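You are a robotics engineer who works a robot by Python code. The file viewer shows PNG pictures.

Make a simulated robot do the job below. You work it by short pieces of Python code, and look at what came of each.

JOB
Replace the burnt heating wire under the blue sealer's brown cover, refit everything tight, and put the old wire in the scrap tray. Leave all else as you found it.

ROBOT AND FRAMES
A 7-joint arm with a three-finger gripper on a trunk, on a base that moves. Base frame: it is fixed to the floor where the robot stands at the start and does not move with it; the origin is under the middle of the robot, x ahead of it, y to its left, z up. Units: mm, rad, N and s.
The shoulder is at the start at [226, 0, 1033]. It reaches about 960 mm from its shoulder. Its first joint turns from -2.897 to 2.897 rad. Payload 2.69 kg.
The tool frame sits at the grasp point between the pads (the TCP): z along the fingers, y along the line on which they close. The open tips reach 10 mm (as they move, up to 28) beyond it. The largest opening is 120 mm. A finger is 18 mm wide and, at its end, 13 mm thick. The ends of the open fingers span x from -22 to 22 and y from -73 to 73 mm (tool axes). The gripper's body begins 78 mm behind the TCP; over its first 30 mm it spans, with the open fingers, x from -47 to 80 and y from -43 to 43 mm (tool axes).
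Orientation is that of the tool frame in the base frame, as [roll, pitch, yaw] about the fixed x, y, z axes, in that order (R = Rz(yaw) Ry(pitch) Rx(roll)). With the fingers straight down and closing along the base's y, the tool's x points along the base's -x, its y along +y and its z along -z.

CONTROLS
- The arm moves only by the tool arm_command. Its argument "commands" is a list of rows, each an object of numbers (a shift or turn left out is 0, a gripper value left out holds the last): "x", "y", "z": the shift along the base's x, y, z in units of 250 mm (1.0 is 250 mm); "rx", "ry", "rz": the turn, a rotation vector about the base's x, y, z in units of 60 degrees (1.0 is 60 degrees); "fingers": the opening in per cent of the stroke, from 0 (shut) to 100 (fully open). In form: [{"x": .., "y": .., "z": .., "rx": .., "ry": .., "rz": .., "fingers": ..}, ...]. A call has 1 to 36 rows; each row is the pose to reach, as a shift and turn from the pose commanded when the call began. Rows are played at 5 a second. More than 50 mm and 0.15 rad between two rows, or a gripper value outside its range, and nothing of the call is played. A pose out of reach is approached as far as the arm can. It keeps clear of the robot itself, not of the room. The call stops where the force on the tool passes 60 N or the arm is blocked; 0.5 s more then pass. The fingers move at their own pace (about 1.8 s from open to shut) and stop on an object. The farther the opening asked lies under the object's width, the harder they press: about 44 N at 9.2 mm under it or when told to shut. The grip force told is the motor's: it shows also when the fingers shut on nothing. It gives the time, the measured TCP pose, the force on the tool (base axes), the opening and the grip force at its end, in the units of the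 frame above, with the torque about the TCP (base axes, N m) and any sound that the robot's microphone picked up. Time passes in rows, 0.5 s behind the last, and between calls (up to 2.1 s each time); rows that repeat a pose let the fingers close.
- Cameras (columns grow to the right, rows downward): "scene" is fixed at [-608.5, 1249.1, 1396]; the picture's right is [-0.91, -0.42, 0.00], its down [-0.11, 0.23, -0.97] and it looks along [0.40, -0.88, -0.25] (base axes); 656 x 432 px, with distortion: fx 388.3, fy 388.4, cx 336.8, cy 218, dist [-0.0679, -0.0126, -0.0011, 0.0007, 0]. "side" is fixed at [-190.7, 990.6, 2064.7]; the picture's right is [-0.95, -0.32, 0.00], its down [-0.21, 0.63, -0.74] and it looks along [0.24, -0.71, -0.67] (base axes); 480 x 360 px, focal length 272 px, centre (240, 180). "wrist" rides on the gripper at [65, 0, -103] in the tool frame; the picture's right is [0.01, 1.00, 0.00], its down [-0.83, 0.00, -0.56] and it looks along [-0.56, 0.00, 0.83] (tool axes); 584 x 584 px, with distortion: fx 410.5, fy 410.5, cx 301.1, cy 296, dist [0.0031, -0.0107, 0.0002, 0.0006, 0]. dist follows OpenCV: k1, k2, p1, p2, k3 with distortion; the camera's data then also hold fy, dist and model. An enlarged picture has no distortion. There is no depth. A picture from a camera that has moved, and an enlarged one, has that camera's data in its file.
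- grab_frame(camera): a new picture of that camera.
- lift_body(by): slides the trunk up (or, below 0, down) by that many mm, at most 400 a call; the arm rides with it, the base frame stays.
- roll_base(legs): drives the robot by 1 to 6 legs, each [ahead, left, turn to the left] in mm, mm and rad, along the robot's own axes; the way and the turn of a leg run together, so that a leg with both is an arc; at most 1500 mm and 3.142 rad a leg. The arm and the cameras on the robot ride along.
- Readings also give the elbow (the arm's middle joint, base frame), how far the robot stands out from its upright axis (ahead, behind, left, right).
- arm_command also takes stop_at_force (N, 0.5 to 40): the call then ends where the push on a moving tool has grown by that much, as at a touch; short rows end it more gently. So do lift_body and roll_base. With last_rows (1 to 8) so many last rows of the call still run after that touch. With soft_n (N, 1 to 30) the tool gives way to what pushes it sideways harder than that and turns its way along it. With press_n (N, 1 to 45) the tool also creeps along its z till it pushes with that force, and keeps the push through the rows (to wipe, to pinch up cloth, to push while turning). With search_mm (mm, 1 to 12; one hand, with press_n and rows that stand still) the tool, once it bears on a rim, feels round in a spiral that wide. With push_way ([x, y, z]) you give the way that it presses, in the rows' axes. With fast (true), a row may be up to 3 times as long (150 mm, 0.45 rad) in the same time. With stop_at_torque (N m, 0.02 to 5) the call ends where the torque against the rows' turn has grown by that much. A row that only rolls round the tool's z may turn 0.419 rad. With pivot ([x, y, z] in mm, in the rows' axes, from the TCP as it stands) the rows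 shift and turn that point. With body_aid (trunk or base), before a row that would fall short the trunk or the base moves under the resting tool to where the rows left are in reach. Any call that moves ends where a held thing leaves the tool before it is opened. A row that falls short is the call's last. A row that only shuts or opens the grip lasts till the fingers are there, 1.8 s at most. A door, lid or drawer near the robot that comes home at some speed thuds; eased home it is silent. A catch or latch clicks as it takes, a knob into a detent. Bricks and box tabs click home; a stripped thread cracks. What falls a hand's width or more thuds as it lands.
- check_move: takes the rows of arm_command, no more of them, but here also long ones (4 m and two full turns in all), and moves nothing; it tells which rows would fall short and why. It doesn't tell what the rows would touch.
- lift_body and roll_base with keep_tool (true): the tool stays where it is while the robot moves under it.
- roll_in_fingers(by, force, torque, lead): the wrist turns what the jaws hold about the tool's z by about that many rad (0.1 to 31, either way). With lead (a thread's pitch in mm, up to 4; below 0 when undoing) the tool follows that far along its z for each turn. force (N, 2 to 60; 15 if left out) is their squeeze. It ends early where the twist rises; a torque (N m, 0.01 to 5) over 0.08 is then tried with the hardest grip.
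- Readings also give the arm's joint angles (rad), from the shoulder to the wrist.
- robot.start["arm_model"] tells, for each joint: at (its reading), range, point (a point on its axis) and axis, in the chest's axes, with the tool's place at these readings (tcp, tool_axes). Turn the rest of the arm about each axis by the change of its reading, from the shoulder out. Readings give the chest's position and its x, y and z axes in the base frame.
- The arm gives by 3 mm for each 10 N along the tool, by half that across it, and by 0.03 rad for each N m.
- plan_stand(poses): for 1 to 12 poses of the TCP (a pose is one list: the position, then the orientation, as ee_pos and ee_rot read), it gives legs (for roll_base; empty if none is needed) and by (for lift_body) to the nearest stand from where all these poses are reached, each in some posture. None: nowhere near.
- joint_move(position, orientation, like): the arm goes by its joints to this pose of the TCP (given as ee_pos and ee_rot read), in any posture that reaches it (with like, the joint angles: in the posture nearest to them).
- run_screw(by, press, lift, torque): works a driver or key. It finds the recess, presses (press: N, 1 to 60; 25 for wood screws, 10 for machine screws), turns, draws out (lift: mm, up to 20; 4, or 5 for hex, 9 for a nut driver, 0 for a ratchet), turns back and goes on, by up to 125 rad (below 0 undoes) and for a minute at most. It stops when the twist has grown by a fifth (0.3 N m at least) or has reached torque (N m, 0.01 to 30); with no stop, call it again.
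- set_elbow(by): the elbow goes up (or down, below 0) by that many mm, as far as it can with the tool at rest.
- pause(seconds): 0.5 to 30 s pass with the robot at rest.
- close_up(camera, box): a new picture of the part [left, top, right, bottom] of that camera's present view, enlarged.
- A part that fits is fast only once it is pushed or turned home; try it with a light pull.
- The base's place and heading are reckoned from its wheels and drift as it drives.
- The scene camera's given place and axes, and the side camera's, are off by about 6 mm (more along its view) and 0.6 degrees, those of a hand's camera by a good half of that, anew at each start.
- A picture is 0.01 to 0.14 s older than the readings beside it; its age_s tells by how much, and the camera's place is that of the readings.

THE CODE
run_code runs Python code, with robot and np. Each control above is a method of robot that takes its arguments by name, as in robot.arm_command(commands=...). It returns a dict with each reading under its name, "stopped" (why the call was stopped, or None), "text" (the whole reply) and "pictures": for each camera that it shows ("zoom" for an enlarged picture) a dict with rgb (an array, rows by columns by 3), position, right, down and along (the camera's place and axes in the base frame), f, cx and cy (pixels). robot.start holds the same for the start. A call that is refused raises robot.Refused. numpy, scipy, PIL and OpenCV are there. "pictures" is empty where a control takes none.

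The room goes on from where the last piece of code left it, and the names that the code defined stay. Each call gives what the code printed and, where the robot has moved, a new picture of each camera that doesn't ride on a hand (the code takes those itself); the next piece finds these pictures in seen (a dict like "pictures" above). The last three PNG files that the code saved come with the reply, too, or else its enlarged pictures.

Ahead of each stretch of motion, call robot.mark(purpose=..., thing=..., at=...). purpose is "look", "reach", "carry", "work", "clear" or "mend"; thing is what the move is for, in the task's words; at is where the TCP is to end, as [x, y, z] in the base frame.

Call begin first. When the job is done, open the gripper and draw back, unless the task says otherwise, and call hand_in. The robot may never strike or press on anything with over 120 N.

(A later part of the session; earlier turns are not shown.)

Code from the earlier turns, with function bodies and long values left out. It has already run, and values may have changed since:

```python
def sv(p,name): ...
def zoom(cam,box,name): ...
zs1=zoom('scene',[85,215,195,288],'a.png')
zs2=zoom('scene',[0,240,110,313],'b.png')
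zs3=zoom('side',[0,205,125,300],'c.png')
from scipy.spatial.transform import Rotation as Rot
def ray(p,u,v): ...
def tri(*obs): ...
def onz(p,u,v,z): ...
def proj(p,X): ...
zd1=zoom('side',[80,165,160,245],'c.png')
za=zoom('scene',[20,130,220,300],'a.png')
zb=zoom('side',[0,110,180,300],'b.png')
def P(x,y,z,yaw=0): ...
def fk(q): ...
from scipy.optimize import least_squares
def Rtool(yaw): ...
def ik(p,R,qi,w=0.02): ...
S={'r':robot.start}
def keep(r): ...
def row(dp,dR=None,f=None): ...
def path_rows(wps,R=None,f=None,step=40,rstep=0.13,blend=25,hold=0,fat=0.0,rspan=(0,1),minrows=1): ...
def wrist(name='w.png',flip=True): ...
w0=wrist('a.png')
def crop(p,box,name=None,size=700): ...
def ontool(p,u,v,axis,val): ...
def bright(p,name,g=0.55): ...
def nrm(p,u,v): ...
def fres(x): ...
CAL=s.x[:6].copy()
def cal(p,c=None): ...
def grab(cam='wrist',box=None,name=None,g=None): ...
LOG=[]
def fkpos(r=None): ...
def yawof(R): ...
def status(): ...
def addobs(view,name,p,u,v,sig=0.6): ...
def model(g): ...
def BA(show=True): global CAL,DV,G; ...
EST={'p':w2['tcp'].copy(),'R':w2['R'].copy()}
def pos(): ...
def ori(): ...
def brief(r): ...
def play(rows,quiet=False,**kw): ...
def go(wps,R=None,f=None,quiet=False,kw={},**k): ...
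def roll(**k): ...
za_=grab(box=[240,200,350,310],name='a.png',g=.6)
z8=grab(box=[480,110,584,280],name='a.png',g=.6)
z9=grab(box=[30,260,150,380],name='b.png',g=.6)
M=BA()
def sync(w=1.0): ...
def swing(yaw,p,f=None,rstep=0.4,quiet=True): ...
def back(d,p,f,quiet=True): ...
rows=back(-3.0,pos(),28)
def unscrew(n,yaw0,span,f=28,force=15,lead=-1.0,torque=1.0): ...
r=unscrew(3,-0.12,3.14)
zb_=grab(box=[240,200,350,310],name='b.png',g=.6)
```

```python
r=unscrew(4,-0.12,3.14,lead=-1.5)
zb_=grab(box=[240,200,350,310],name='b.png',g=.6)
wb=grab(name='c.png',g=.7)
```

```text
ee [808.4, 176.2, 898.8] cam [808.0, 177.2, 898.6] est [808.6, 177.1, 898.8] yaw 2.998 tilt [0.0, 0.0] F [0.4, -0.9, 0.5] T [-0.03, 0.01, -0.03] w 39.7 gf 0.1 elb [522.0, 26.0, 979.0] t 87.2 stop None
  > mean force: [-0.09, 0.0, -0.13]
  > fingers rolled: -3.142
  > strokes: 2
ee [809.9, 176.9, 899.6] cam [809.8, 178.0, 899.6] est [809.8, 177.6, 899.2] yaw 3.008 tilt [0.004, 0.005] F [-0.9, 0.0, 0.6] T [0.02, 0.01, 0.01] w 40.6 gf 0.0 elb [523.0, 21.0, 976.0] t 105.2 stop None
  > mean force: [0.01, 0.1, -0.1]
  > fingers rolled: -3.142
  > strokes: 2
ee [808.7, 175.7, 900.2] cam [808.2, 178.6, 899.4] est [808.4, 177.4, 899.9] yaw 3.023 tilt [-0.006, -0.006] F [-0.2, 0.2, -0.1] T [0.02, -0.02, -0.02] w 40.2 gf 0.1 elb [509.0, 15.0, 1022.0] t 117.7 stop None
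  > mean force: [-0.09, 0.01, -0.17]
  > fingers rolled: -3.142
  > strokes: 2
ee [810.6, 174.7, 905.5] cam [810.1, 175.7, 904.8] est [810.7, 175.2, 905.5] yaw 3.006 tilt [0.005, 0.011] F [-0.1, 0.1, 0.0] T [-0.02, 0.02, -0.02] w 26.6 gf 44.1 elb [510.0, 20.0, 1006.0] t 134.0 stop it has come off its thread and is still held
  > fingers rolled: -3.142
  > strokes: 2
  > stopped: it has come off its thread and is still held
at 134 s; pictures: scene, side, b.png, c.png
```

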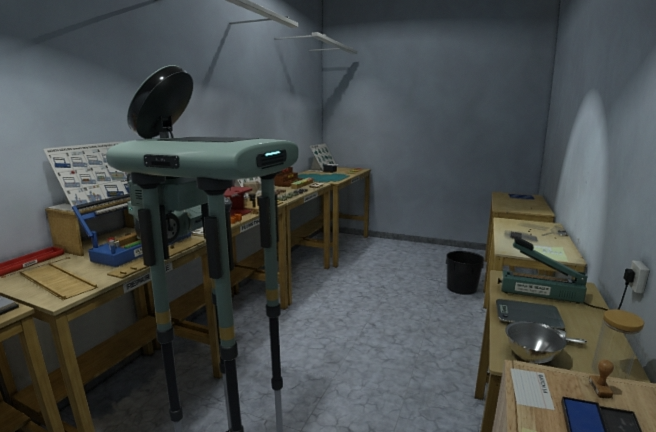

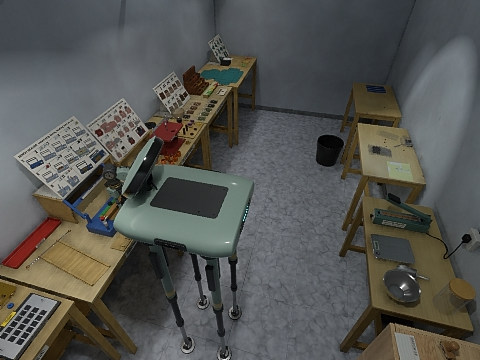

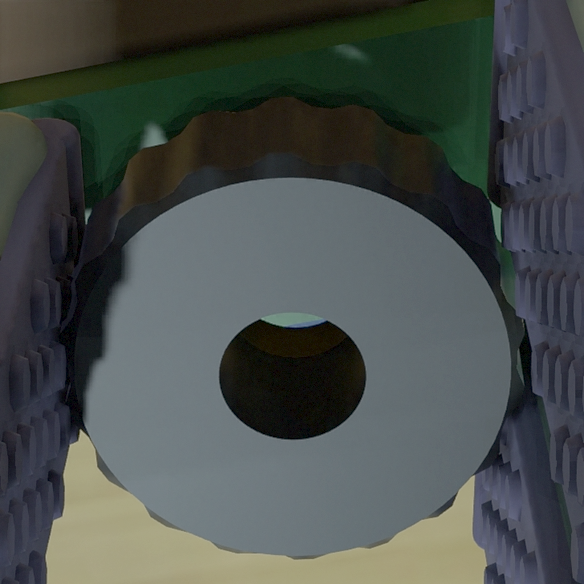

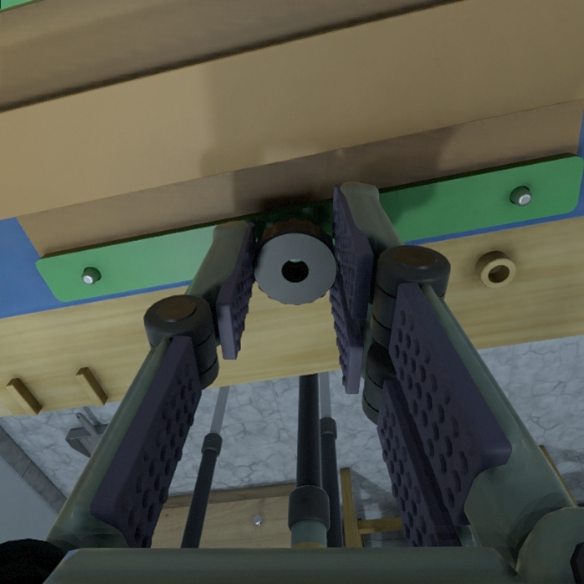

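```python
print('nut in tool',ontool(zb_,293,376,0,0.5))
# align the fixed cameras with the hand camera's frame
def resect(p,obs):
    def mk(x,q):
        q=dict(q); Rr=Rot.from_rotvec(x[3:]).as_matrix(); q['position']=np.array(q['position'])+x[:3]
        for k in ('right','down','along'): q[k]=Rr@np.array(q[k])
        return q
    def pr(q,X):
        X=X-q['position']; c=np.array([X@q['right'],X@q['down'],X@q['along']]); return np.array([q['cx'],q['cy']])+q['f']*c[:2]/c[2]
    s=least_squares(lambda x:np.r_[np.concatenate([(pr(mk(x,p),M[n])-uv)/1.2 for n,uv in obs]),x[:3]/10,x[3:]/0.012],np.zeros(6),x_scale='jac')
    print(s.x.round(4),s.fun.round(1)); return lambda q:mk(s.x,q)
fixS=resect(zs1,[('rL',(165,144)),('rR',(435,56)),('bF',(359,133)),('bB',(266,118)),('ring',(524,183)),('pFL',(272,176)),('pFR',(440,116))])
fixD=resect(zd1,[('rL',(161,237)),('rR',(273,102)),('bF',(257,184)),('bB',(195,171)),('ring',(349,175)),('pFL',(222,237)),('pFR',(292,150))])
def toS(X):
    d=np.array(X)[:2]-[G['x'],G['y']]; c,s_=np.cos(G['th']),np.sin(G['th']); return np.array([c*d[0]+s_*d[1],-s_*d[0]+c*d[1],X[2]]).round(1)
def fromS(a,b,z):
    c,s_=np.cos(G['th']),np.sin(G['th']); return np.array([G['x']+c*a-s_*b,G['y']+s_*a+c*b,z])
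bright(crop(za,[200,150,440,310],None,960),'a.png',.7); bright(crop(zb,[110,85,250,225],None,840),'b.png',.7)
g_=grab('side',[85,135,165,215],'c.png',.7)
for uv in [(185,124),(197,223),(583,127),(110,110)]: print(toS(onz(cal(w0),*uv,808)))
```

```text
nut in tool [ 0.5  0.5 11. ]
[-6.7149e+00  1.7178e+01  2.8613e+00  3.0000e-03  8.8000e-03 -9.0000e-04] [-1.1 -0.7 -0.3 -0.6 -0.6 -0.3  1.   0.6  0.8  0.1 -0.2  0.7  0.6  0.3
 -0.7  1.7  0.3  0.2  0.7 -0.1]
[-3.0966e+00  3.8116e+00  5.1239e+00  6.0000e-04 -2.0000e-04  4.7000e-03] [-0.8  0.3  0.  -0.1 -0.2  0.9 -0.8  0.5  0.6  0.9  1.2 -1.1  0.1 -1.4
 -0.3  0.4  0.5  0.1 -0.   0.4]
[-173.9 -244.6  808. ]
[ -92.7 -246.2  808. ]
[-174.    60.5  808. ]
[-183.4 -299.2  808. ]
at 134 s; pictures: a.png, b.png, c.png
```

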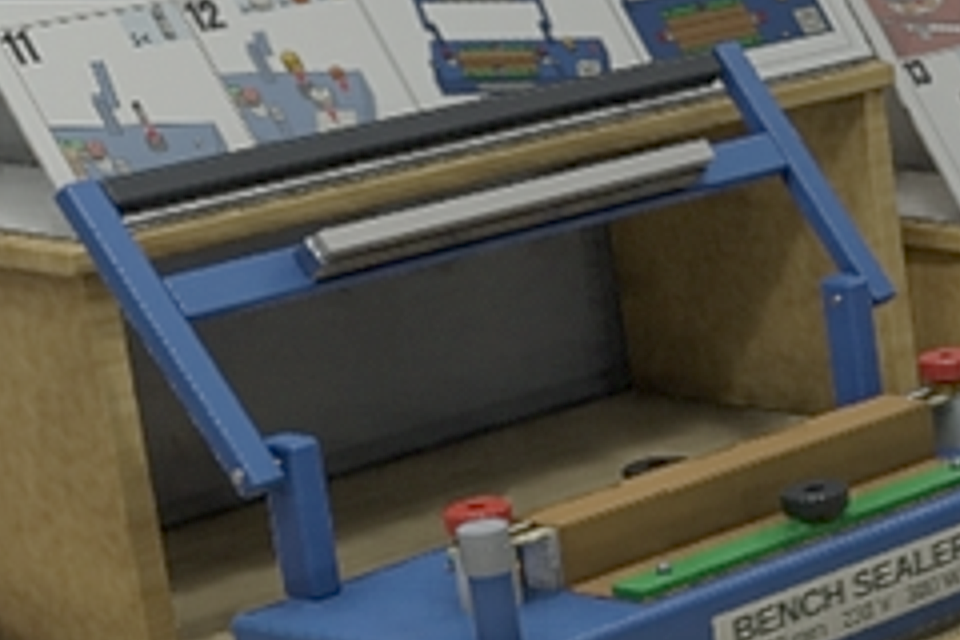

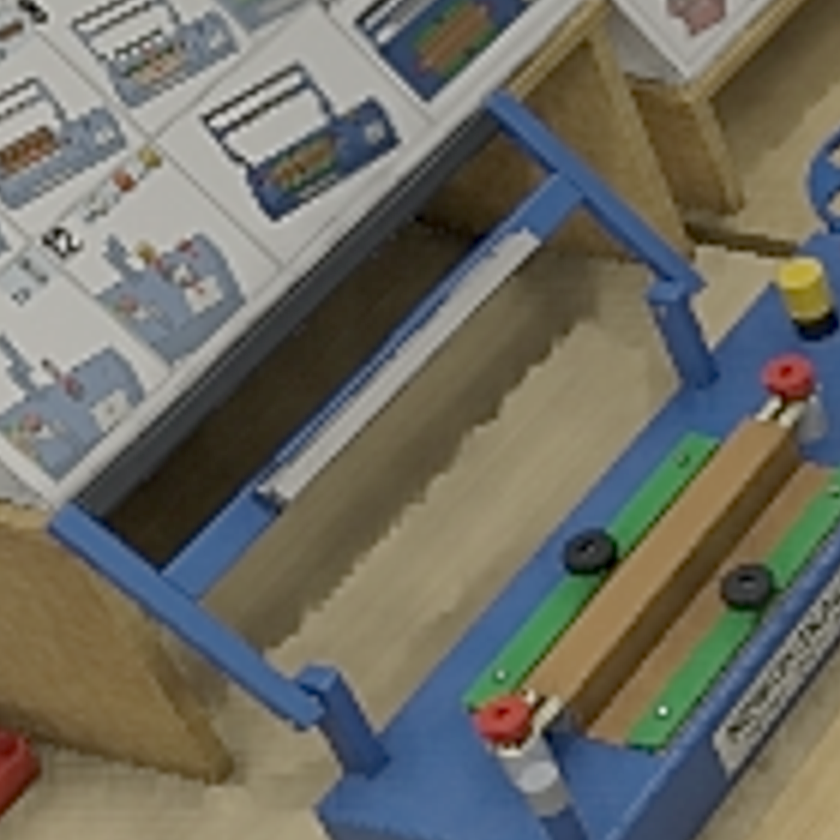

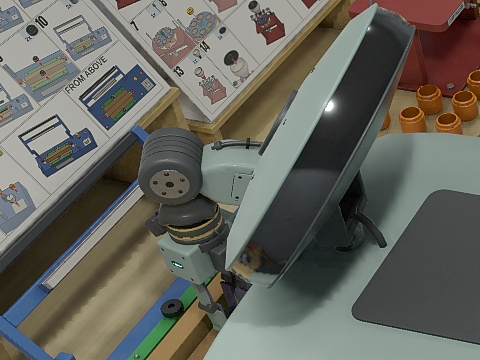

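```python
A_=fixS(crop(za,[200,150,440,310],None,960)); B_=fixD(crop(zb,[110,85,250,225],None,840))
for n,a,b in [('bar L front',(328,254),(290,501)),('bar R front',(713,160),(541,241)),('lever L top',(75,185),(62,512)),('lever R top',(728,44),(498,95)),('hinge L',(292,437),(316,675)),('hinge R',(845,278),(668,288))]:
    X,e=tri((A_,*a),(B_,*b)); print(n,toS(X),e)
S1,D1,S2,D3=fixS(zs1),fixD(zd1),fixS(zs2),fixD(zs3)
FIX={}
for n,a,b in [('greyL',(S1,168,154),(D1,175,263)),('greyR',(S1,511,42),(D1,316,87)),('yellow',(S1,468,30),(D1,278,63)),('bar1',(S1,236,334),(D1,274,329)),
   ('wire1',(S2,33,221),(D3,106,235)),('wire2',(S2,423,114),(D3,263,98)),('rack fl',(S2,389,333),(D3,349,309)),('rack fr',(S2,588,262),(D3,420,232)),
   ('rail L front top',(S2,399,310),(D3,351,301)),('rail R front top',(S2,576,249),(D3,416,230)),('rail L back top',(S2,141,190),(D3,146,194)),('rail R back top',(S2,311,142),(D3,216,131)),
   ('tray br',(S2,333,57),(D3,185,47)),('tray fr',(S2,398,68),(D3,231,60))]:
    X,e=tri(a,b); FIX[n]=X; print(n,X,toS(X),e)
print('tray L',toS(onz(D3,62,236,832)),toS(onz(D3,8,219,832)))
print('bar2',toS(onz(S1,298,307,814)))
print('stand',toS(onz(S2,505,100,803)))
```

```text
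bar L front [105.4  95.  996.4] [0.4, 0.4]
bar R front [ 106.4 -102.9  995.8] [0.9, 0.9]
lever L top [ 163.4  156.6 1034.9] [0.5, 0.5]
lever R top [ 159.7 -164.5 1036.6] [0.1, 0.1]
hinge L [ 81.1 142.7 930.7] [0.9, 0.9]
hinge R [  82.5 -147.7  929.2] [0.7, 0.7]
greyL [795.5 338.4 913.2] [-50.2 161.7 913.2] [0.1, 0.1]
greyR [819.6  16.1 911.2] [ -47.5 -161.5  911.2] [0.1, 0.1]
yellow [908.  -16.9 902.9] [  38.5 -200.2  902.9] [0.3, 0.3]
bar1 [716.1 338.1 797.6] [-129.5  166.7  797.6] [20.3, 20.3]
wire1 [1063.6  643.2  816.2] [237.4 448.2 816.2] [0.5, 0.5]
wire2 [1040.1  392.6  813.8] [197.4 199.7 813.8] [0.6, 0.6]
rack fl [693.7 619.  799.8] [-133.3  448.5  799.8] [0.3, 0.3]
rack fr [677.8 498.1 800.9] [-157.1  328.9  800.9] [0.7, 0.7]
rail L front top [688.1 613.8 815. ] [-139.2  443.6  815. ] [0.1, 0.1]
rail R front top [676.9 503.6 813.6] [-157.7  334.4  813.6] [0.7, 0.7]
rail L back top [1069.   576.2  812.8] [238.4 380.9 812.8] [0.7, 0.7]
rail R back top [1063.4  462.5  810.8] [225.3 267.9 810.8] [0.9, 0.9]
tray br [1221.1  358.4  824.7] [375.8 153.6 824.7] [0.0, 0.0]
tray fr [1127.5  358.2  829.1] [282.4 159.6 829.1] [0.1, 0.1]
tray L [277.3 470.2 832. ] [368.7 468.4 832. ]
bar2 [-154.1  161.6  814. ]
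stand [194.7 133.  803. ]
at 134 s; pictures: none, as the robot has not moved
```

```python
TH=G['th']
SPOT={'bF':fromS(-133,10,0)}
robot.mark(purpose='carry',thing='front black nut to the front board',at=[*SPOT['bF'][:2].round(0),836])
p=pos(); t=SPOT['bF']
r=go([[p[0],p[1],935],[t[0],t[1],930],[t[0],t[1],850]],Rtool(0.5),rstep=0.145,rspan=(0.08,0.95))
wc=grab(name='a.png',g=.7)
r=go([[t[0],t[1],826]],step=3,kw=dict(stop_at_force=3))
wd=grab(name='b.png',g=.7)
```

```text
ee [722.6, 183.4, 849.6] cam [723.0, 182.8, 848.8] est [723.0, 182.2, 849.8] yaw 0.502 tilt [0.001, -0.001] F [0.4, 0.2, -0.5] T [-0.02, 0.0, 0.01] w 26.6 gf 44.0 elb [393.0, 35.0, 1127.0] t 139.4 stop None
ee [723.0, 181.0, 835.8] cam [722.5, 181.2, 837.1] est [722.9, 180.9, 836.6] yaw 0.503 tilt [0.002, -0.001] F [0.5, -0.2, 0.6] T [-0.03, 0.01, -0.01] w 26.6 gf 43.9 elb [395.0, 33.0, 1119.0] t 141.3 stop stopped in row 7: the force on the tool changed by as much as was asked; the commanded pose now lies on the row's line, as far along as the tool got
  > stopped in row 7: the force on the tool changed by as much as was asked; the commanded pose now lies on the row's line, as far along as the tool got
at 141 s; pictures: scene, side, a.png, b.png
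```

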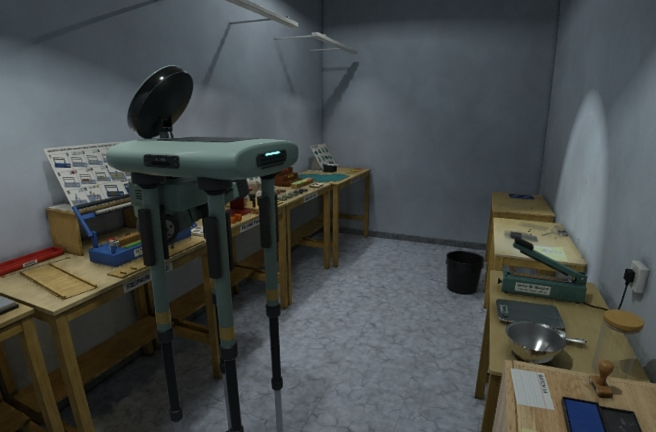

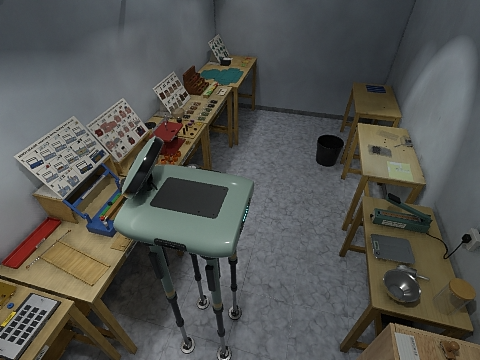

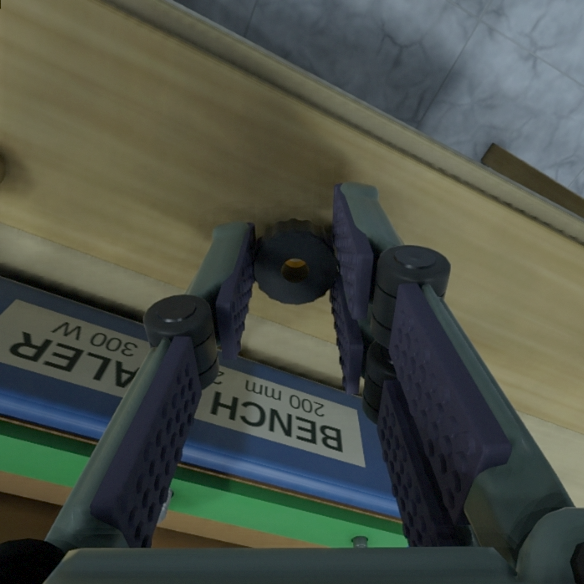

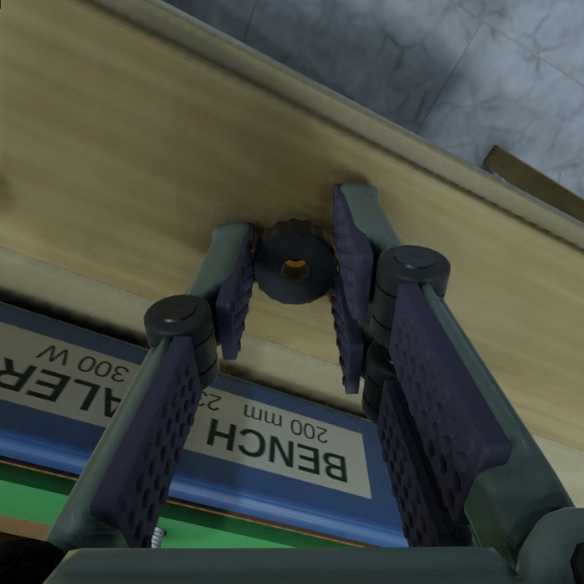

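```python
robot.mark(purpose='clear',thing='front black nut',at=pos().round(0).tolist())
r=play([row([0,0,0.5],f=33)],quiet=True)
pn=grab(box=[220,180,370,330],name='a.png',g=.6)
ZB=809.0
tb=M['bB']
robot.mark(purpose='reach',thing='back black nut',at=[*tb[:2].round(0),899])
p=pos()
r=go([[p[0],p[1],935],[tb[0]-8,tb[1],945],[tb[0],tb[1],918]],Rtool(-1.62),rstep=0.145,rspan=(0.08,0.95),hold=1)
we=grab(name='b.png',g=.7)
pb=grab(box=[230,170,360,300],name='c.png',g=.6)
```

```text
ee [904.3, 185.5, 917.0] cam [903.6, 184.9, 915.9] est [903.8, 184.2, 917.4] yaw -1.621 tilt [-0.001, 0.001] F [-0.4, -0.6, -0.2] T [0.0, -0.02, 0.0] w 39.0 gf 0.1 elb [567.0, 47.0, 1136.0] t 146.9 stop None
at 147 s; pictures: scene, side, a.png, b.png, c.png
```

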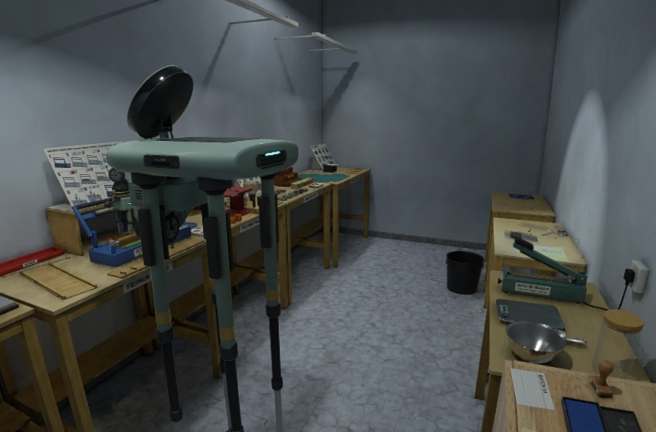

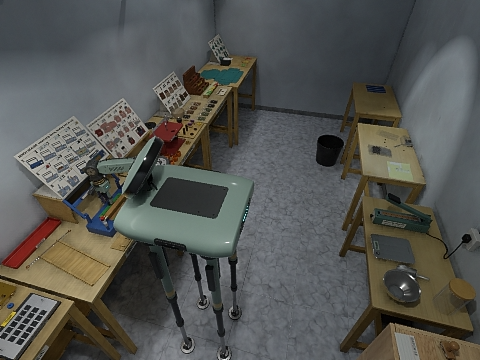

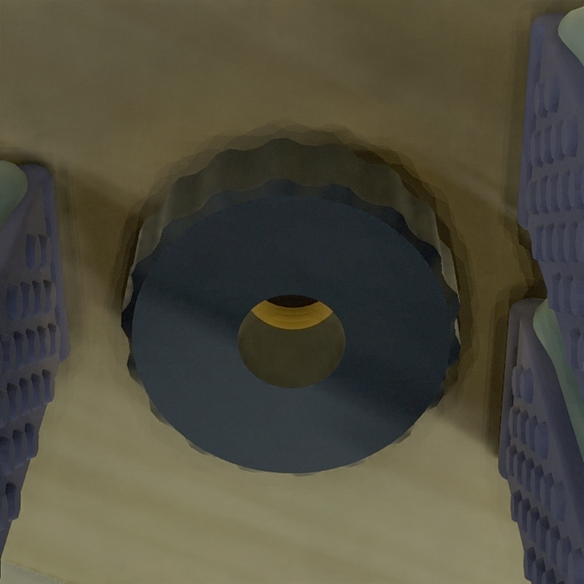

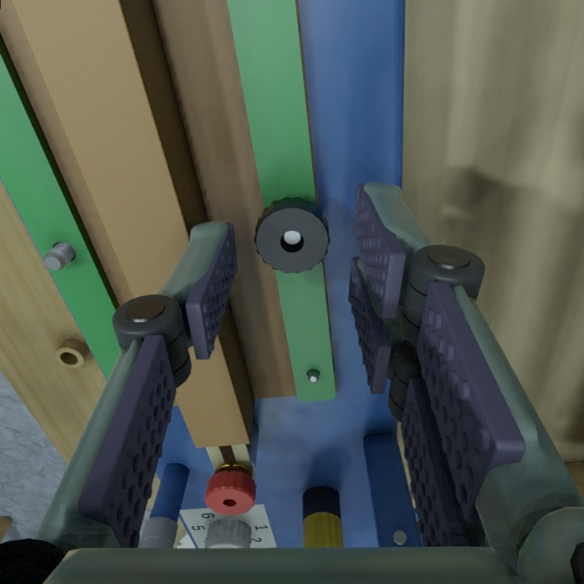

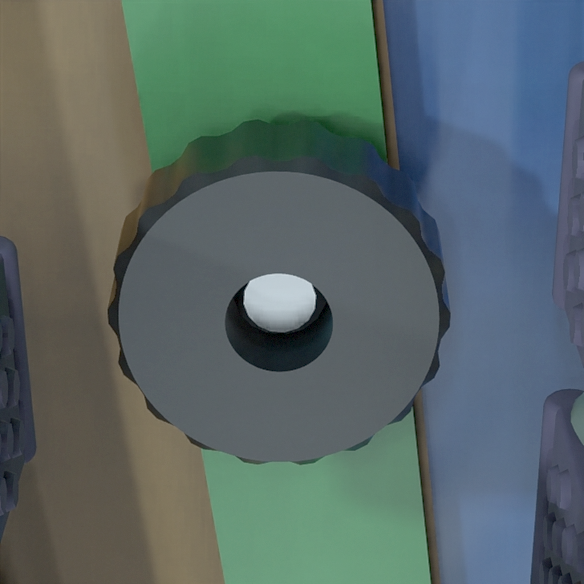

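```python
print('nut on board in tool',ontool(pn,292,341,0,0.5), 'tcp',pn['tcp'].round(1))
SPOT['bF']=pn['tcp']+pn['R']@ontool(pn,292,341,0,0.5); print(SPOT['bF'])
d=ontool(pb,279,322,2,pos()[2]-880); print('back nut in tool',d, pos()+ori()@d)
addobs(5,'bB',pb,279,322,.5); addobs(5,'pBR',we,313,377,1); addobs(5,'rR',we,230,503,1); addobs(5,'ring',we,70,357,1)
t=pos()+ori()@np.array([d[0]-0.5,d[1]-0.3,0]); t[2]=897.5
r=go([t],Rtool(-1.62),step=10,f=29)
pb2=grab(box=[230,190,360,320],name='a.png',g=.6)
robot.mark(purpose='work',thing='back black nut: unscrew',at=[*t[:2].round(0),903])
def unscrew(n,yaw0,span,f=28,force=15,lead=-1.5,torque=1.0):
    for i in range(n):
        d=-((yawof(ori())-yaw0+0.5)%(2*np.pi)-0.5)
        if abs(d)>0.1:
            r=play(back(d,pos(),f),quiet=True)
            if r['stopped']: brief(r); return r
        r=roll(by=-span,force=force,torque=torque,lead=lead)
        if r['stopped'] or r['gripper_force']>3 or abs(r.get('fingers rolled',-span)+span)>0.1: return r
    return r
r=unscrew(1,-1.62,1.9,force=30)
pb3=grab(box=[230,190,360,320],name='b.png',g=.6)
wf=grab(name='c.png',g=.7)
```

```text
nut on board in tool [ 0.5  0.5 13. ] tcp [722.6 181.2 837.2]
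[721.94570073 181.40549297 824.20013486]
back nut in tool [-2.6 -0.8 37.4] [902.78117832 181.71249751 879.97181021]
ee [901.1, 181.2, 896.9] cam [900.9, 181.2, 897.0] est [901.8, 181.4, 897.1] yaw -1.621 tilt [-0.001, 0.001] F [-0.3, -0.5, -0.6] T [-0.03, 0.0, 0.01] w 34.6 gf 0.1 elb [565.0, 48.0, 1133.0] t 147.9 stop None
ee [904.2, 183.8, 898.5] cam [904.7, 182.9, 898.8] est [904.2, 182.9, 898.0] yaw 0.279 tilt [0.0, -0.001] F [-0.3, 0.5, 1.5] T [0.03, -0.01, -0.02] w 38.9 gf 0.1 elb [582.0, 37.0, 1066.0] t 157.1 stop None
  > mean force: [-0.18, -0.12, -0.05]
  > fingers rolled: -1.902
  > strokes: 2
at 157 s; pictures: scene, side, a.png, b.png, c.png
```

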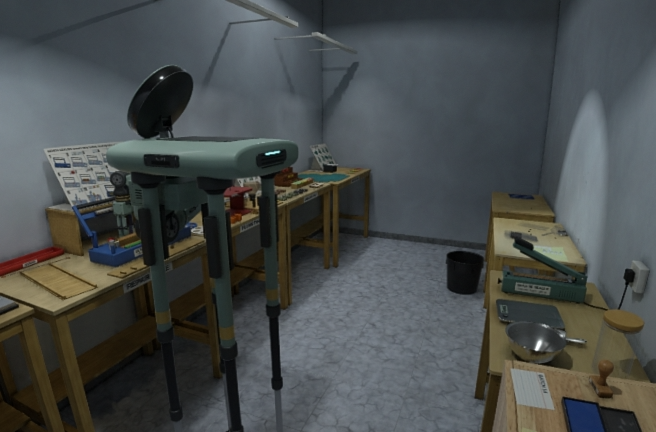

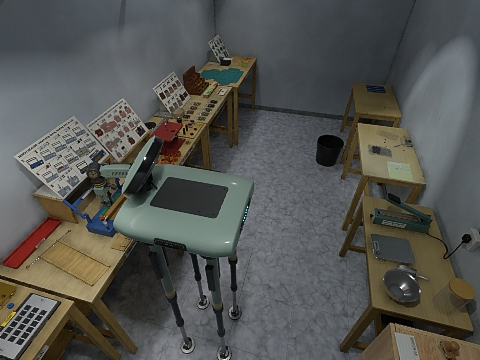

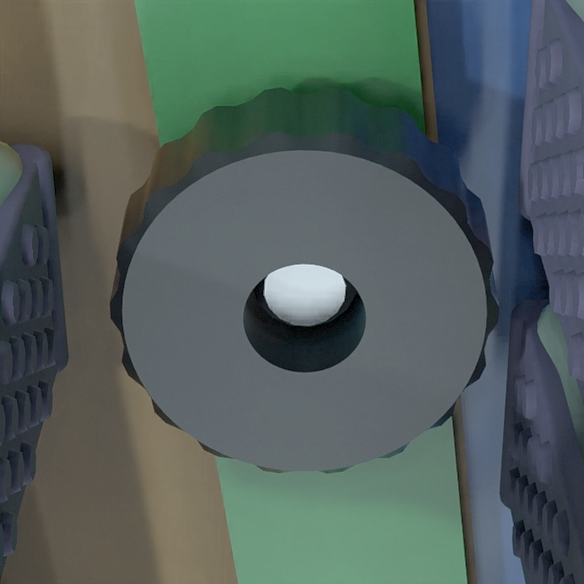

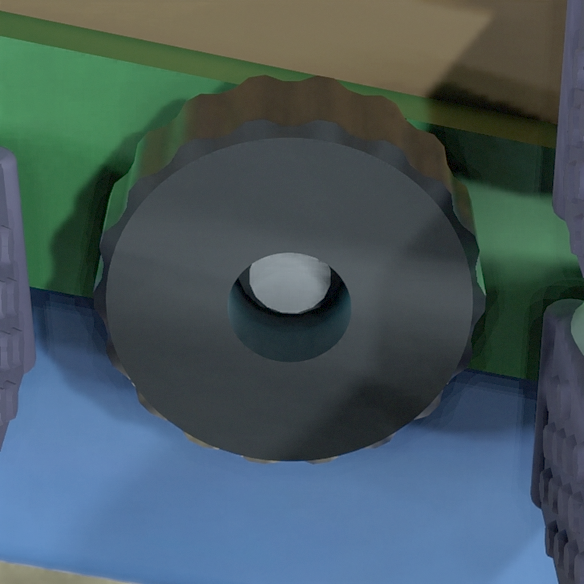

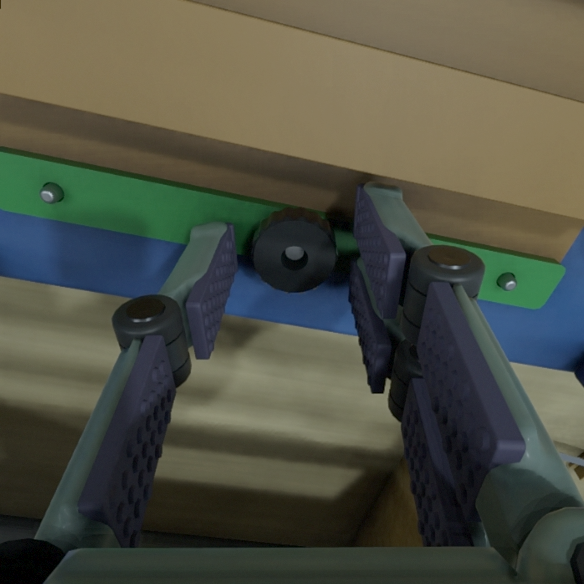

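```python
addobs(6,'pBR',wf,47,196,1); addobs(6,'pBL',wf,508,284,1); addobs(6,'bB',pb3,290,305,.7)
r=unscrew(14,-1.62,1.9)
pb3=grab(box=[230,190,360,320],name='b.png',g=.6)
wf=grab(name='c.png',g=.7)
```

```text
ee [902.3, 182.1, 897.7] cam [902.3, 182.0, 897.3] est [902.4, 181.8, 897.7] yaw 0.28 tilt [0.003, -0.003] F [0.2, 0.6, -0.4] T [0.0, 0.01, -0.01] w 40.9 gf 0.1 elb [580.0, 36.0, 1052.0] t 167.9 stop None
  > mean force: [-0.33, -0.2, 0.1]
  > fingers rolled: -1.902
  > strokes: 2
ee [904.3, 181.8, 898.0] cam [904.4, 182.4, 897.0] est [904.5, 182.4, 897.1] yaw 0.29 tilt [0.002, -0.006] F [0.3, -0.9, 0.3] T [0.02, 0.02, -0.01] w 39.0 gf 0.0 elb [580.0, 38.0, 1060.0] t 178.6 stop None
  > mean force: [0.14, 0.0, -0.07]
  > fingers rolled: -1.902
  > strokes: 2
ee [902.5, 182.2, 897.2] cam [903.8, 181.5, 897.3] est [903.2, 182.1, 897.4] yaw 0.282 tilt [-0.001, -0.004] F [0.1, 0.4, 0.2] T [-0.01, 0.0, -0.02] w 39.2 gf 0.1 elb [582.0, 36.0, 1060.0] t 189.3 stop None
  > mean force: [0.19, 0.14, -0.07]
  > fingers rolled: -1.902
  > strokes: 2
ee [902.9, 182.2, 897.1] cam [903.7, 182.7, 896.5] est [903.4, 181.9, 897.0] yaw 0.283 tilt [-0.003, -0.004] F [0.6, 0.1, 0.4] T [0.01, 0.02, -0.03] w 38.9 gf 0.0 elb [585.0, 38.0, 1056.0] t 200.0 stop None
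  > mean force: [-0.13, -0.01, 0.04]
  > fingers rolled: -1.902
  > strokes: 2
ee [903.7, 181.8, 895.5] cam [903.8, 182.7, 897.1] est [903.8, 182.2, 896.7] yaw 0.283 tilt [-0.0, -0.003] F [0.6, 0.0, 0.5] T [0.06, 0.01, 0.03] w 39.2 gf 0.0 elb [584.0, 36.0, 1051.0] t 210.9 stop None
  > mean force: [0.17, -0.2, 0.19]
  > fingers rolled: -1.902
  > strokes: 2
ee [904.0, 181.7, 896.3] cam [902.9, 182.1, 896.6] est [903.9, 182.0, 896.5] yaw 0.278 tilt [-0.002, -0.006] F [0.0, -0.6, -0.1] T [-0.01, 0.01, 0.01] w 39.3 gf 0.0 elb [582.0, 36.0, 1052.0] t 221.4 stop None
  > mean force: [-0.25, 0.18, 0.05]
  > fingers rolled: -1.902
  > strokes: 2
ee [903.5, 182.6, 896.1] cam [904.2, 182.2, 895.8] est [903.8, 182.3, 896.1] yaw 0.285 tilt [-0.001, -0.003] F [0.0, 0.0, 0.3] T [0.05, 0.0, 0.02] w 40.1 gf 0.1 elb [584.0, 38.0, 1048.0] t 232.0 stop None
  > mean force: [-0.1, 0.0, 0.06]
  > fingers rolled: -1.902
  > strokes: 2
ee [903.4, 182.5, 896.0] cam [904.0, 181.9, 895.3] est [903.9, 182.1, 895.9] yaw 0.279 tilt [-0.001, -0.004] F [-0.2, 0.2, 0.1] T [0.0, -0.03, 0.01] w 39.5 gf 0.1 elb [582.0, 37.0, 1047.0] t 242.7 stop None
  > mean force: [0.15, -0.01, 0.12]
  > fingers rolled: -1.902
  > strokes: 2
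ee [903.5, 182.2, 894.4] cam [904.3, 182.2, 895.3] est [903.5, 182.4, 894.8] yaw 0.282 tilt [-0.004, -0.002] F [0.9, -0.2, -0.2] T [0.0, -0.02, 0.0] w 38.8 gf 0.1 elb [586.0, 37.0, 1047.0] t 253.3 stop None
  > mean force: [-0.17, 0.1, -0.15]
  > fingers rolled: -1.902
  > strokes: 2
ee [903.7, 181.5, 896.1] cam [904.3, 182.7, 896.6] est [904.1, 182.3, 896.1] yaw 0.281 tilt [-0.0, 0.0] F [0.1, 0.2, -1.1] T [-0.02, 0.01, -0.01] w 39.9 gf 0.0 elb [582.0, 39.0, 1046.0] t 264.0 stop None
  > mean force: [-0.12, -0.16, 0.05]
  > fingers rolled: -1.902
  > strokes: 2
ee [904.8, 182.0, 895.6] cam [905.2, 182.0, 895.1] est [904.4, 182.1, 895.7] yaw 0.283 tilt [0.0, 0.004] F [-0.9, 0.0, 0.4] T [0.02, -0.01, 0.0] w 39.3 gf 0.0 elb [582.0, 37.0, 1046.0] t 274.8 stop None
  > mean force: [-0.07, 0.18, 0.07]
  > fingers rolled: -1.902
  > strokes: 2
ee [903.4, 182.1, 895.6] cam [903.9, 182.8, 896.1] est [903.3, 182.1, 896.2] yaw 0.283 tilt [0.007, -0.004] F [0.7, 0.2, 0.0] T [0.0, 0.0, -0.03] w 38.7 gf 0.0 elb [585.0, 34.0, 1044.0] t 285.4 stop None
  > mean force: [-0.15, 0.26, 0.2]
  > fingers rolled: -1.902
  > strokes: 2
ee [900.9, 182.4, 901.2] cam [900.8, 182.8, 902.2] est [901.4, 182.4, 901.8] yaw 0.284 tilt [-0.002, -0.004] F [0.3, -0.1, -0.6] T [0.03, -0.05, -0.02] w 26.6 gf 43.5 elb [573.0, 44.0, 1077.0] t 294.7 stop it has come off its thread and is still held
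  > fingers rolled: -1.902
  > strokes: 2
  > stopped: it has come off its thread and is still held
at 295 s; pictures: scene, side, b.png, c.png
```

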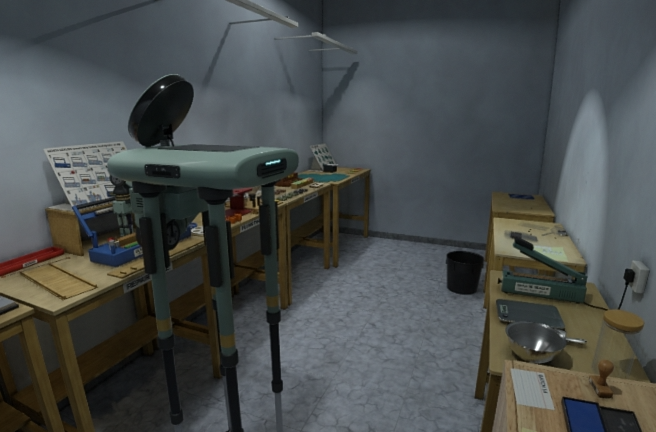

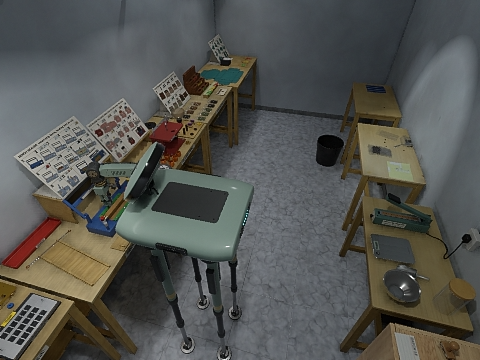

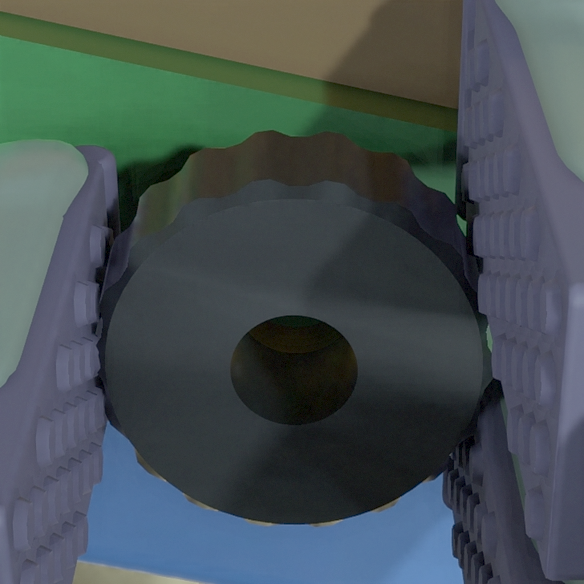

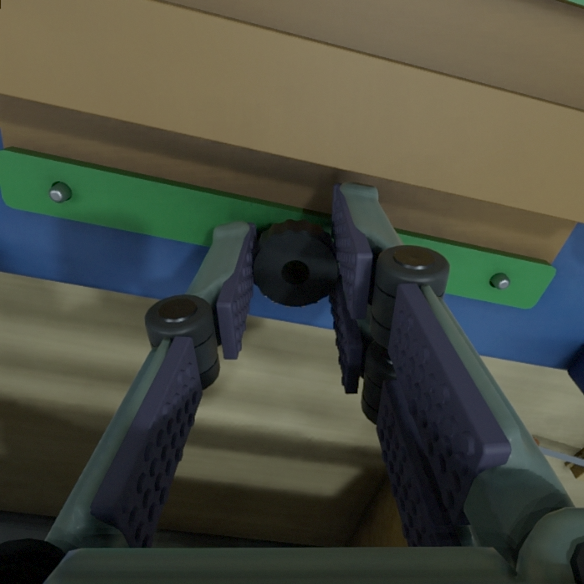

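```python
print(S['r']['chest position'],S['r']['trunk travel left (down, up)'],S['r']['joint angles'])
print('nut in tool',ontool(pb3,294,370,0,0.5))
t=fromS(-133,-42,0)
robot.mark(purpose='carry',thing='back black nut to the front board',at=[*t[:2].round(0),837])
p=pos()
rows=path_rows([[p[0],p[1],940],[t[0],t[1],935],[t[0],t[1],843]],Rtool(0.28),step=38)
print(robot.check_move(commands=rows)['text'])
r=play(rows)
r=go([[t[0],t[1],833]],step=2.5,kw=dict(stop_at_force=2.5))
robot.mark(purpose='clear',thing='back black nut',at=pos().round(0).tolist())
r=play([row([0,0,0.5],f=33)],quiet=True)
pn=grab(box=[220,180,370,330],name='a.png',g=.6)
wg=grab(name='b.png',g=.7)
print(S['r']['chest position'],S['r']['joint angles'])
```

```text
[366.5, 369.0, 999.9] [-578.0, 35.0] [1.429, 1.772, -1.37, 1.822, 1.813, -1.716, 0.223]
nut in tool [ 0.5  0.6 10. ]
every row is in reach
ee [727.5, 129.9, 842.2] cam [727.8, 131.2, 842.3] est [727.0, 129.9, 842.5] yaw 0.282 tilt [-0.001, -0.002] F [0.1, 0.1, -0.1] T [0.03, 0.0, 0.01] w 26.6 gf 44.0 elb [386.0, 26.0, 1044.0] t 297.1 stop None
ee [727.5, 129.1, 835.0] cam [726.9, 130.2, 836.4] est [727.3, 129.8, 836.0] yaw 0.284 tilt [-0.004, -0.004] F [-0.1, -0.1, 1.0] T [0.01, 0.0, 0.0] w 26.6 gf 43.7 elb [385.0, 26.0, 1037.0] t 298.6 stop stopped in row 5: the force on the tool changed by as much as was asked; the commanded pose now lies on the row's line, as far along as the tool got
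  > stopped in row 5: the force on the tool changed by as much as was asked; the commanded pose now lies on the row's line, as far along as the tool got
[366.5, 369.0, 1000.0] [1.976, 1.665, -1.395, 2.276, 1.754, -1.648, 0.106]
at 299 s; pictures: scene, side, a.png, b.png
```

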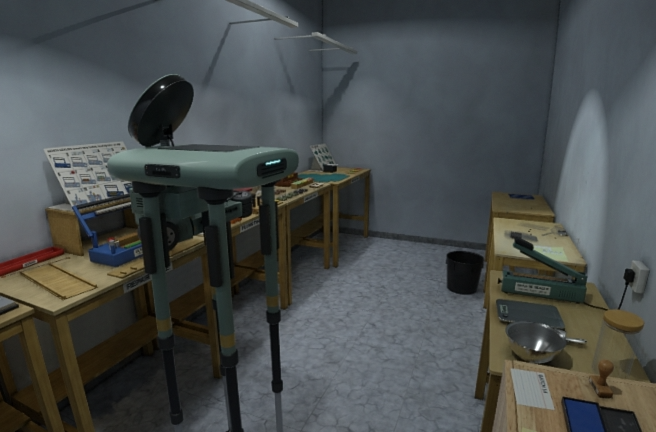

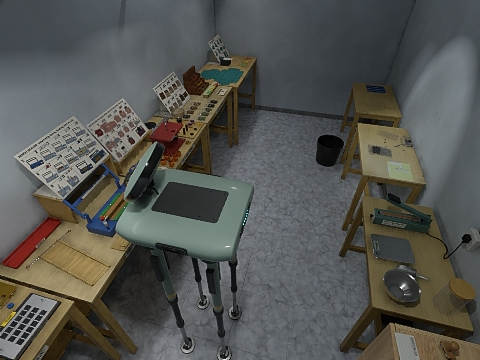

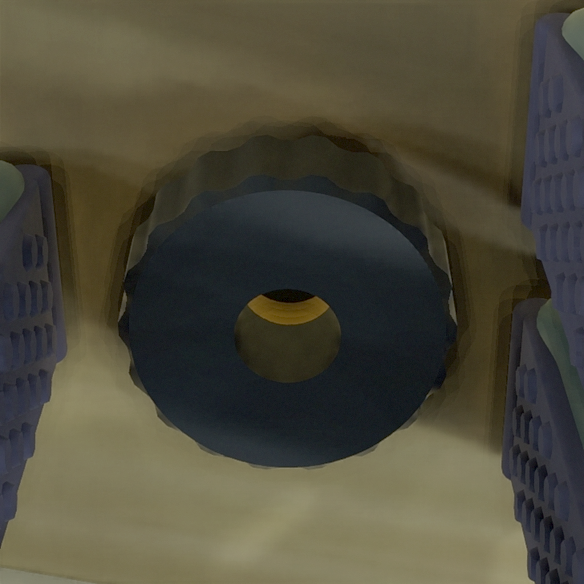

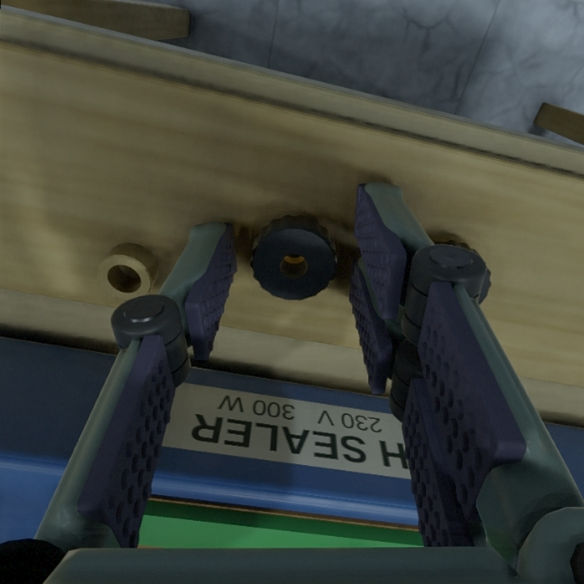

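```python
SPOT['bB']=pn['tcp']+pn['R']@ontool(pn,287,336,2,pn['tcp'][2]-824.2); print(SPOT['bB'])
M=BA(show=False); print({k:round(float(v),3) for k,v in G.items()},CAL.round(4)); TH=G['th']
t=M['bF']; YS=TH+np.pi/2
robot.mark(purpose='reach',thing='front green strip',at=[*t[:2].round(0),890])
p=pos()
r=go([[p[0],p[1],920],[t[0],t[1],930],[t[0],t[1],903]],Rtool(YS),f=27,fat=0.2,rstep=0.145,rspan=(0.12,0.92),hold=1)
wh=grab(name='a.png',g=.7)
ph=grab(box=[210,170,380,340],name='b.png',g=.6)
```

```text
[728.6227871  129.87084939 824.16613297]
{'x': 856.072, 'y': 180.066, 'th': 0.066, 'na': 47.035, 'zb': 880.487, 'rb': 125.356, 'zr': 904.317, 'pb': 80.083, 'zp': 870.124, 'ha': 13.302, 'hb': 100.084, 'zh': 889.248, 'zf': 861.519, 'fa': 58.054, 'gx': 751.049, 'gy': 77.325, 'gz': 816.621} [-2.4070e-01  1.5882e+00  4.3557e+00 -2.5000e-03  2.9000e-03  6.5000e-03]
ee [809.6, 177.1, 905.3] cam [808.8, 177.0, 904.2] est [809.0, 177.0, 903.7] yaw 1.634 tilt [-0.002, 0.003] F [0.5, 0.5, -0.4] T [-0.01, 0.01, -0.03] w 31.8 gf 0.1 elb [490.0, 22.0, 1073.0] t 302.9 stop None
at 303 s; pictures: scene, side, a.png, b.png
```

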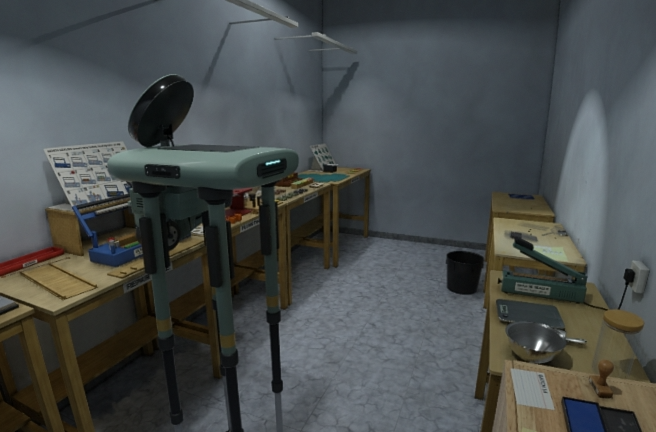

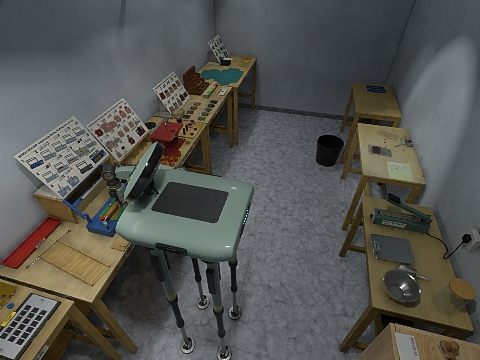

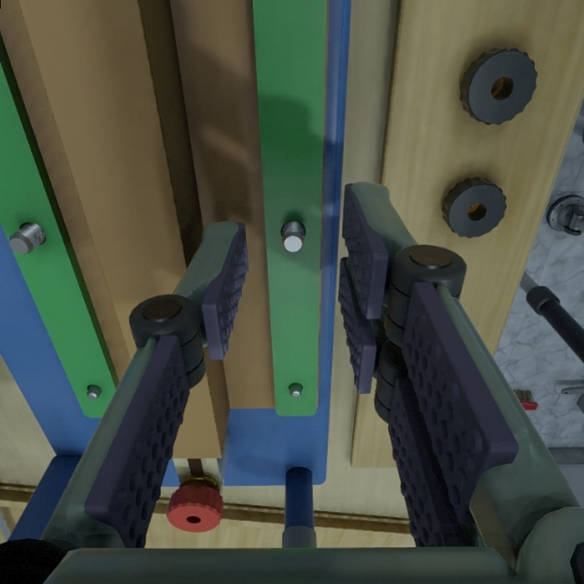

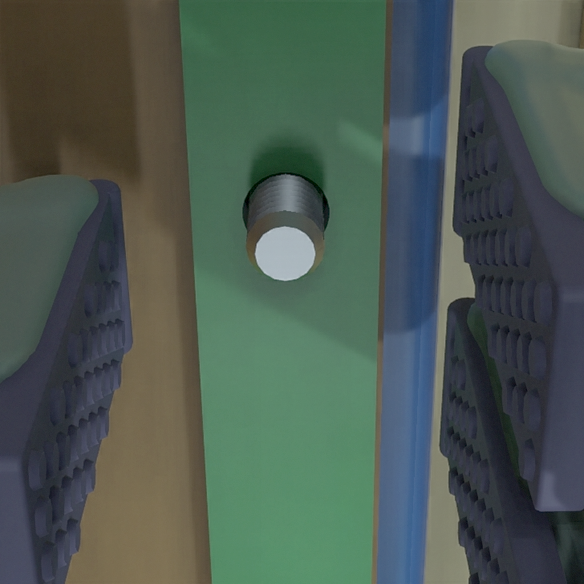

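```python
zt=pos()[2]-866
for uv in [(190,212),(382,212),(286,212),(179,0),(387,0),(211,583),(373,583),(243,212),(329,212)]: print(uv,ontool(ph,*uv,2,zt))
addobs(7,'pFL',wh,296,392,1);addobs(7,'pBL',wh,92,394,1);addobs(7,'rL',wh,194,520,1)
d=ontool(ph,286,212,2,zt); t=pos()+ori()@np.array([d[0],d[1]-0.2,0]); print(t)
r=go([[t[0],t[1],885]],step=3,kw=dict(stop_at_force=2.5))
ph2=grab(box=[210,170,380,340],name='a.png',g=.6)
```

```text
(190, 212) [  1.2 -10.4  37.7]
(382, 212) [ 1.2  9.8 37.7]
(286, 212) [ 1.2 -0.3 37.7]
(179, 0) [ 23.5 -10.4  37.7]
(387, 0) [23.5  9.7 37.7]
(211, 583) [-49.5 -10.2  37.7]
(373, 583) [-49.6  10.1  37.7]
(243, 212) [ 1.2 -4.8 37.7]
(329, 212) [ 1.2  4.2 37.7]
[809.57850023 175.79846839 903.73284466]
ee [808.7, 175.9, 889.4] cam [809.3, 175.0, 889.4] est [809.2, 175.5, 889.8] yaw 1.632 tilt [-0.002, 0.004] F [-0.3, -0.3, 0.6] T [0.01, -0.02, -0.01] w 31.8 gf 0.1 elb [488.0, 22.0, 1064.0] t 304.9 stop stopped in row 7: the force on the tool changed by as much as was asked; the commanded pose now lies on the row's line, as far along as the tool got
  > stopped in row 7: the force on the tool changed by as much as was asked; the commanded pose now lies on the row's line, as far along as the tool got
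at 305 s; pictures: scene, side, a.png
```

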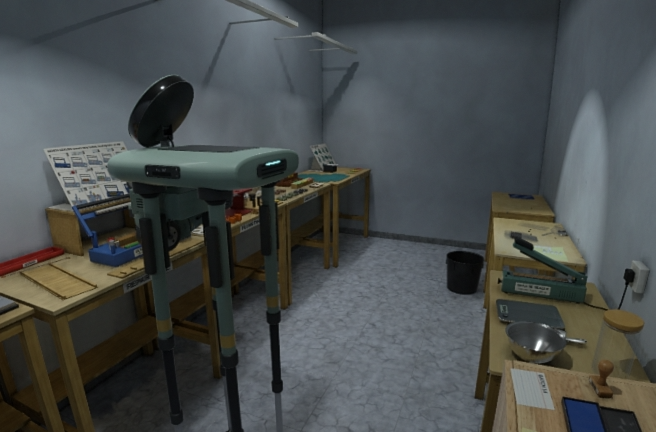

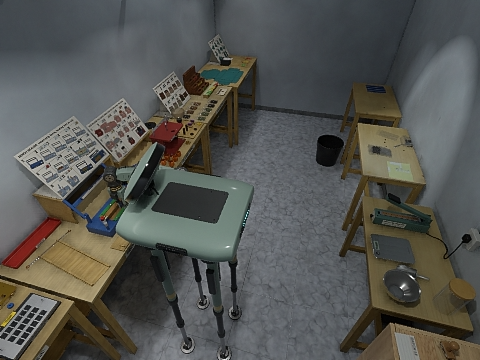

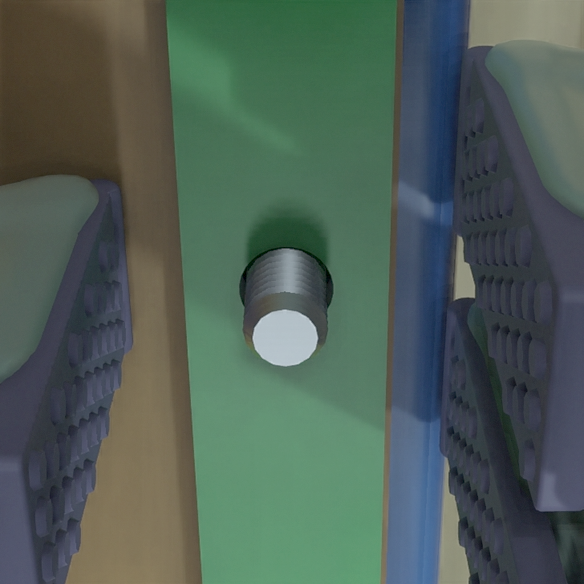

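```python
TEACH={}
r=play([row([0,0,0.7]),row([0,0,0.7],f=11),row([0,0,0.7],f=11)])
TEACH['sF']=(pos(),ori())
ph3=grab(box=[210,170,380,340],name='a.png',g=.6)
ph3b=grab(box=[245,370,345,470],name=None,g=.6)
robot.mark(purpose='carry',thing='front green strip to the rack',at=[745,553,838])
r=go([pos()+[0,0,18]],step=5,kw=dict(stop_at_force=10))
wi=grab(name='b.png',g=.7)
ph4=grab(box=[210,170,380,340],name='c.png',g=.6)
```

```text
ee [808.8, 176.0, 890.2] cam [808.4, 175.8, 891.0] est [809.1, 175.8, 890.4] yaw 1.632 tilt [-0.003, 0.005] F [-0.1, 0.0, 0.4] T [-0.03, 0.0, 0.03] w 19.8 gf 28.0 elb [491.0, 21.0, 1064.0] t 306.1 stop None
  > mean force: [-0.25, -0.13, 0.5]
ee [809.8, 174.2, 907.9] cam [808.3, 176.5, 907.7] est [809.2, 175.5, 908.1] yaw 1.633 tilt [-0.003, 0.004] F [-1.2, 0.2, -2.1] T [0.0, 0.0, -0.01] w 19.8 gf 28.2 elb [483.0, 24.0, 1087.0] t 307.5 stop None
at 307 s; pictures: scene, side, a.png, b.png, c.png
```

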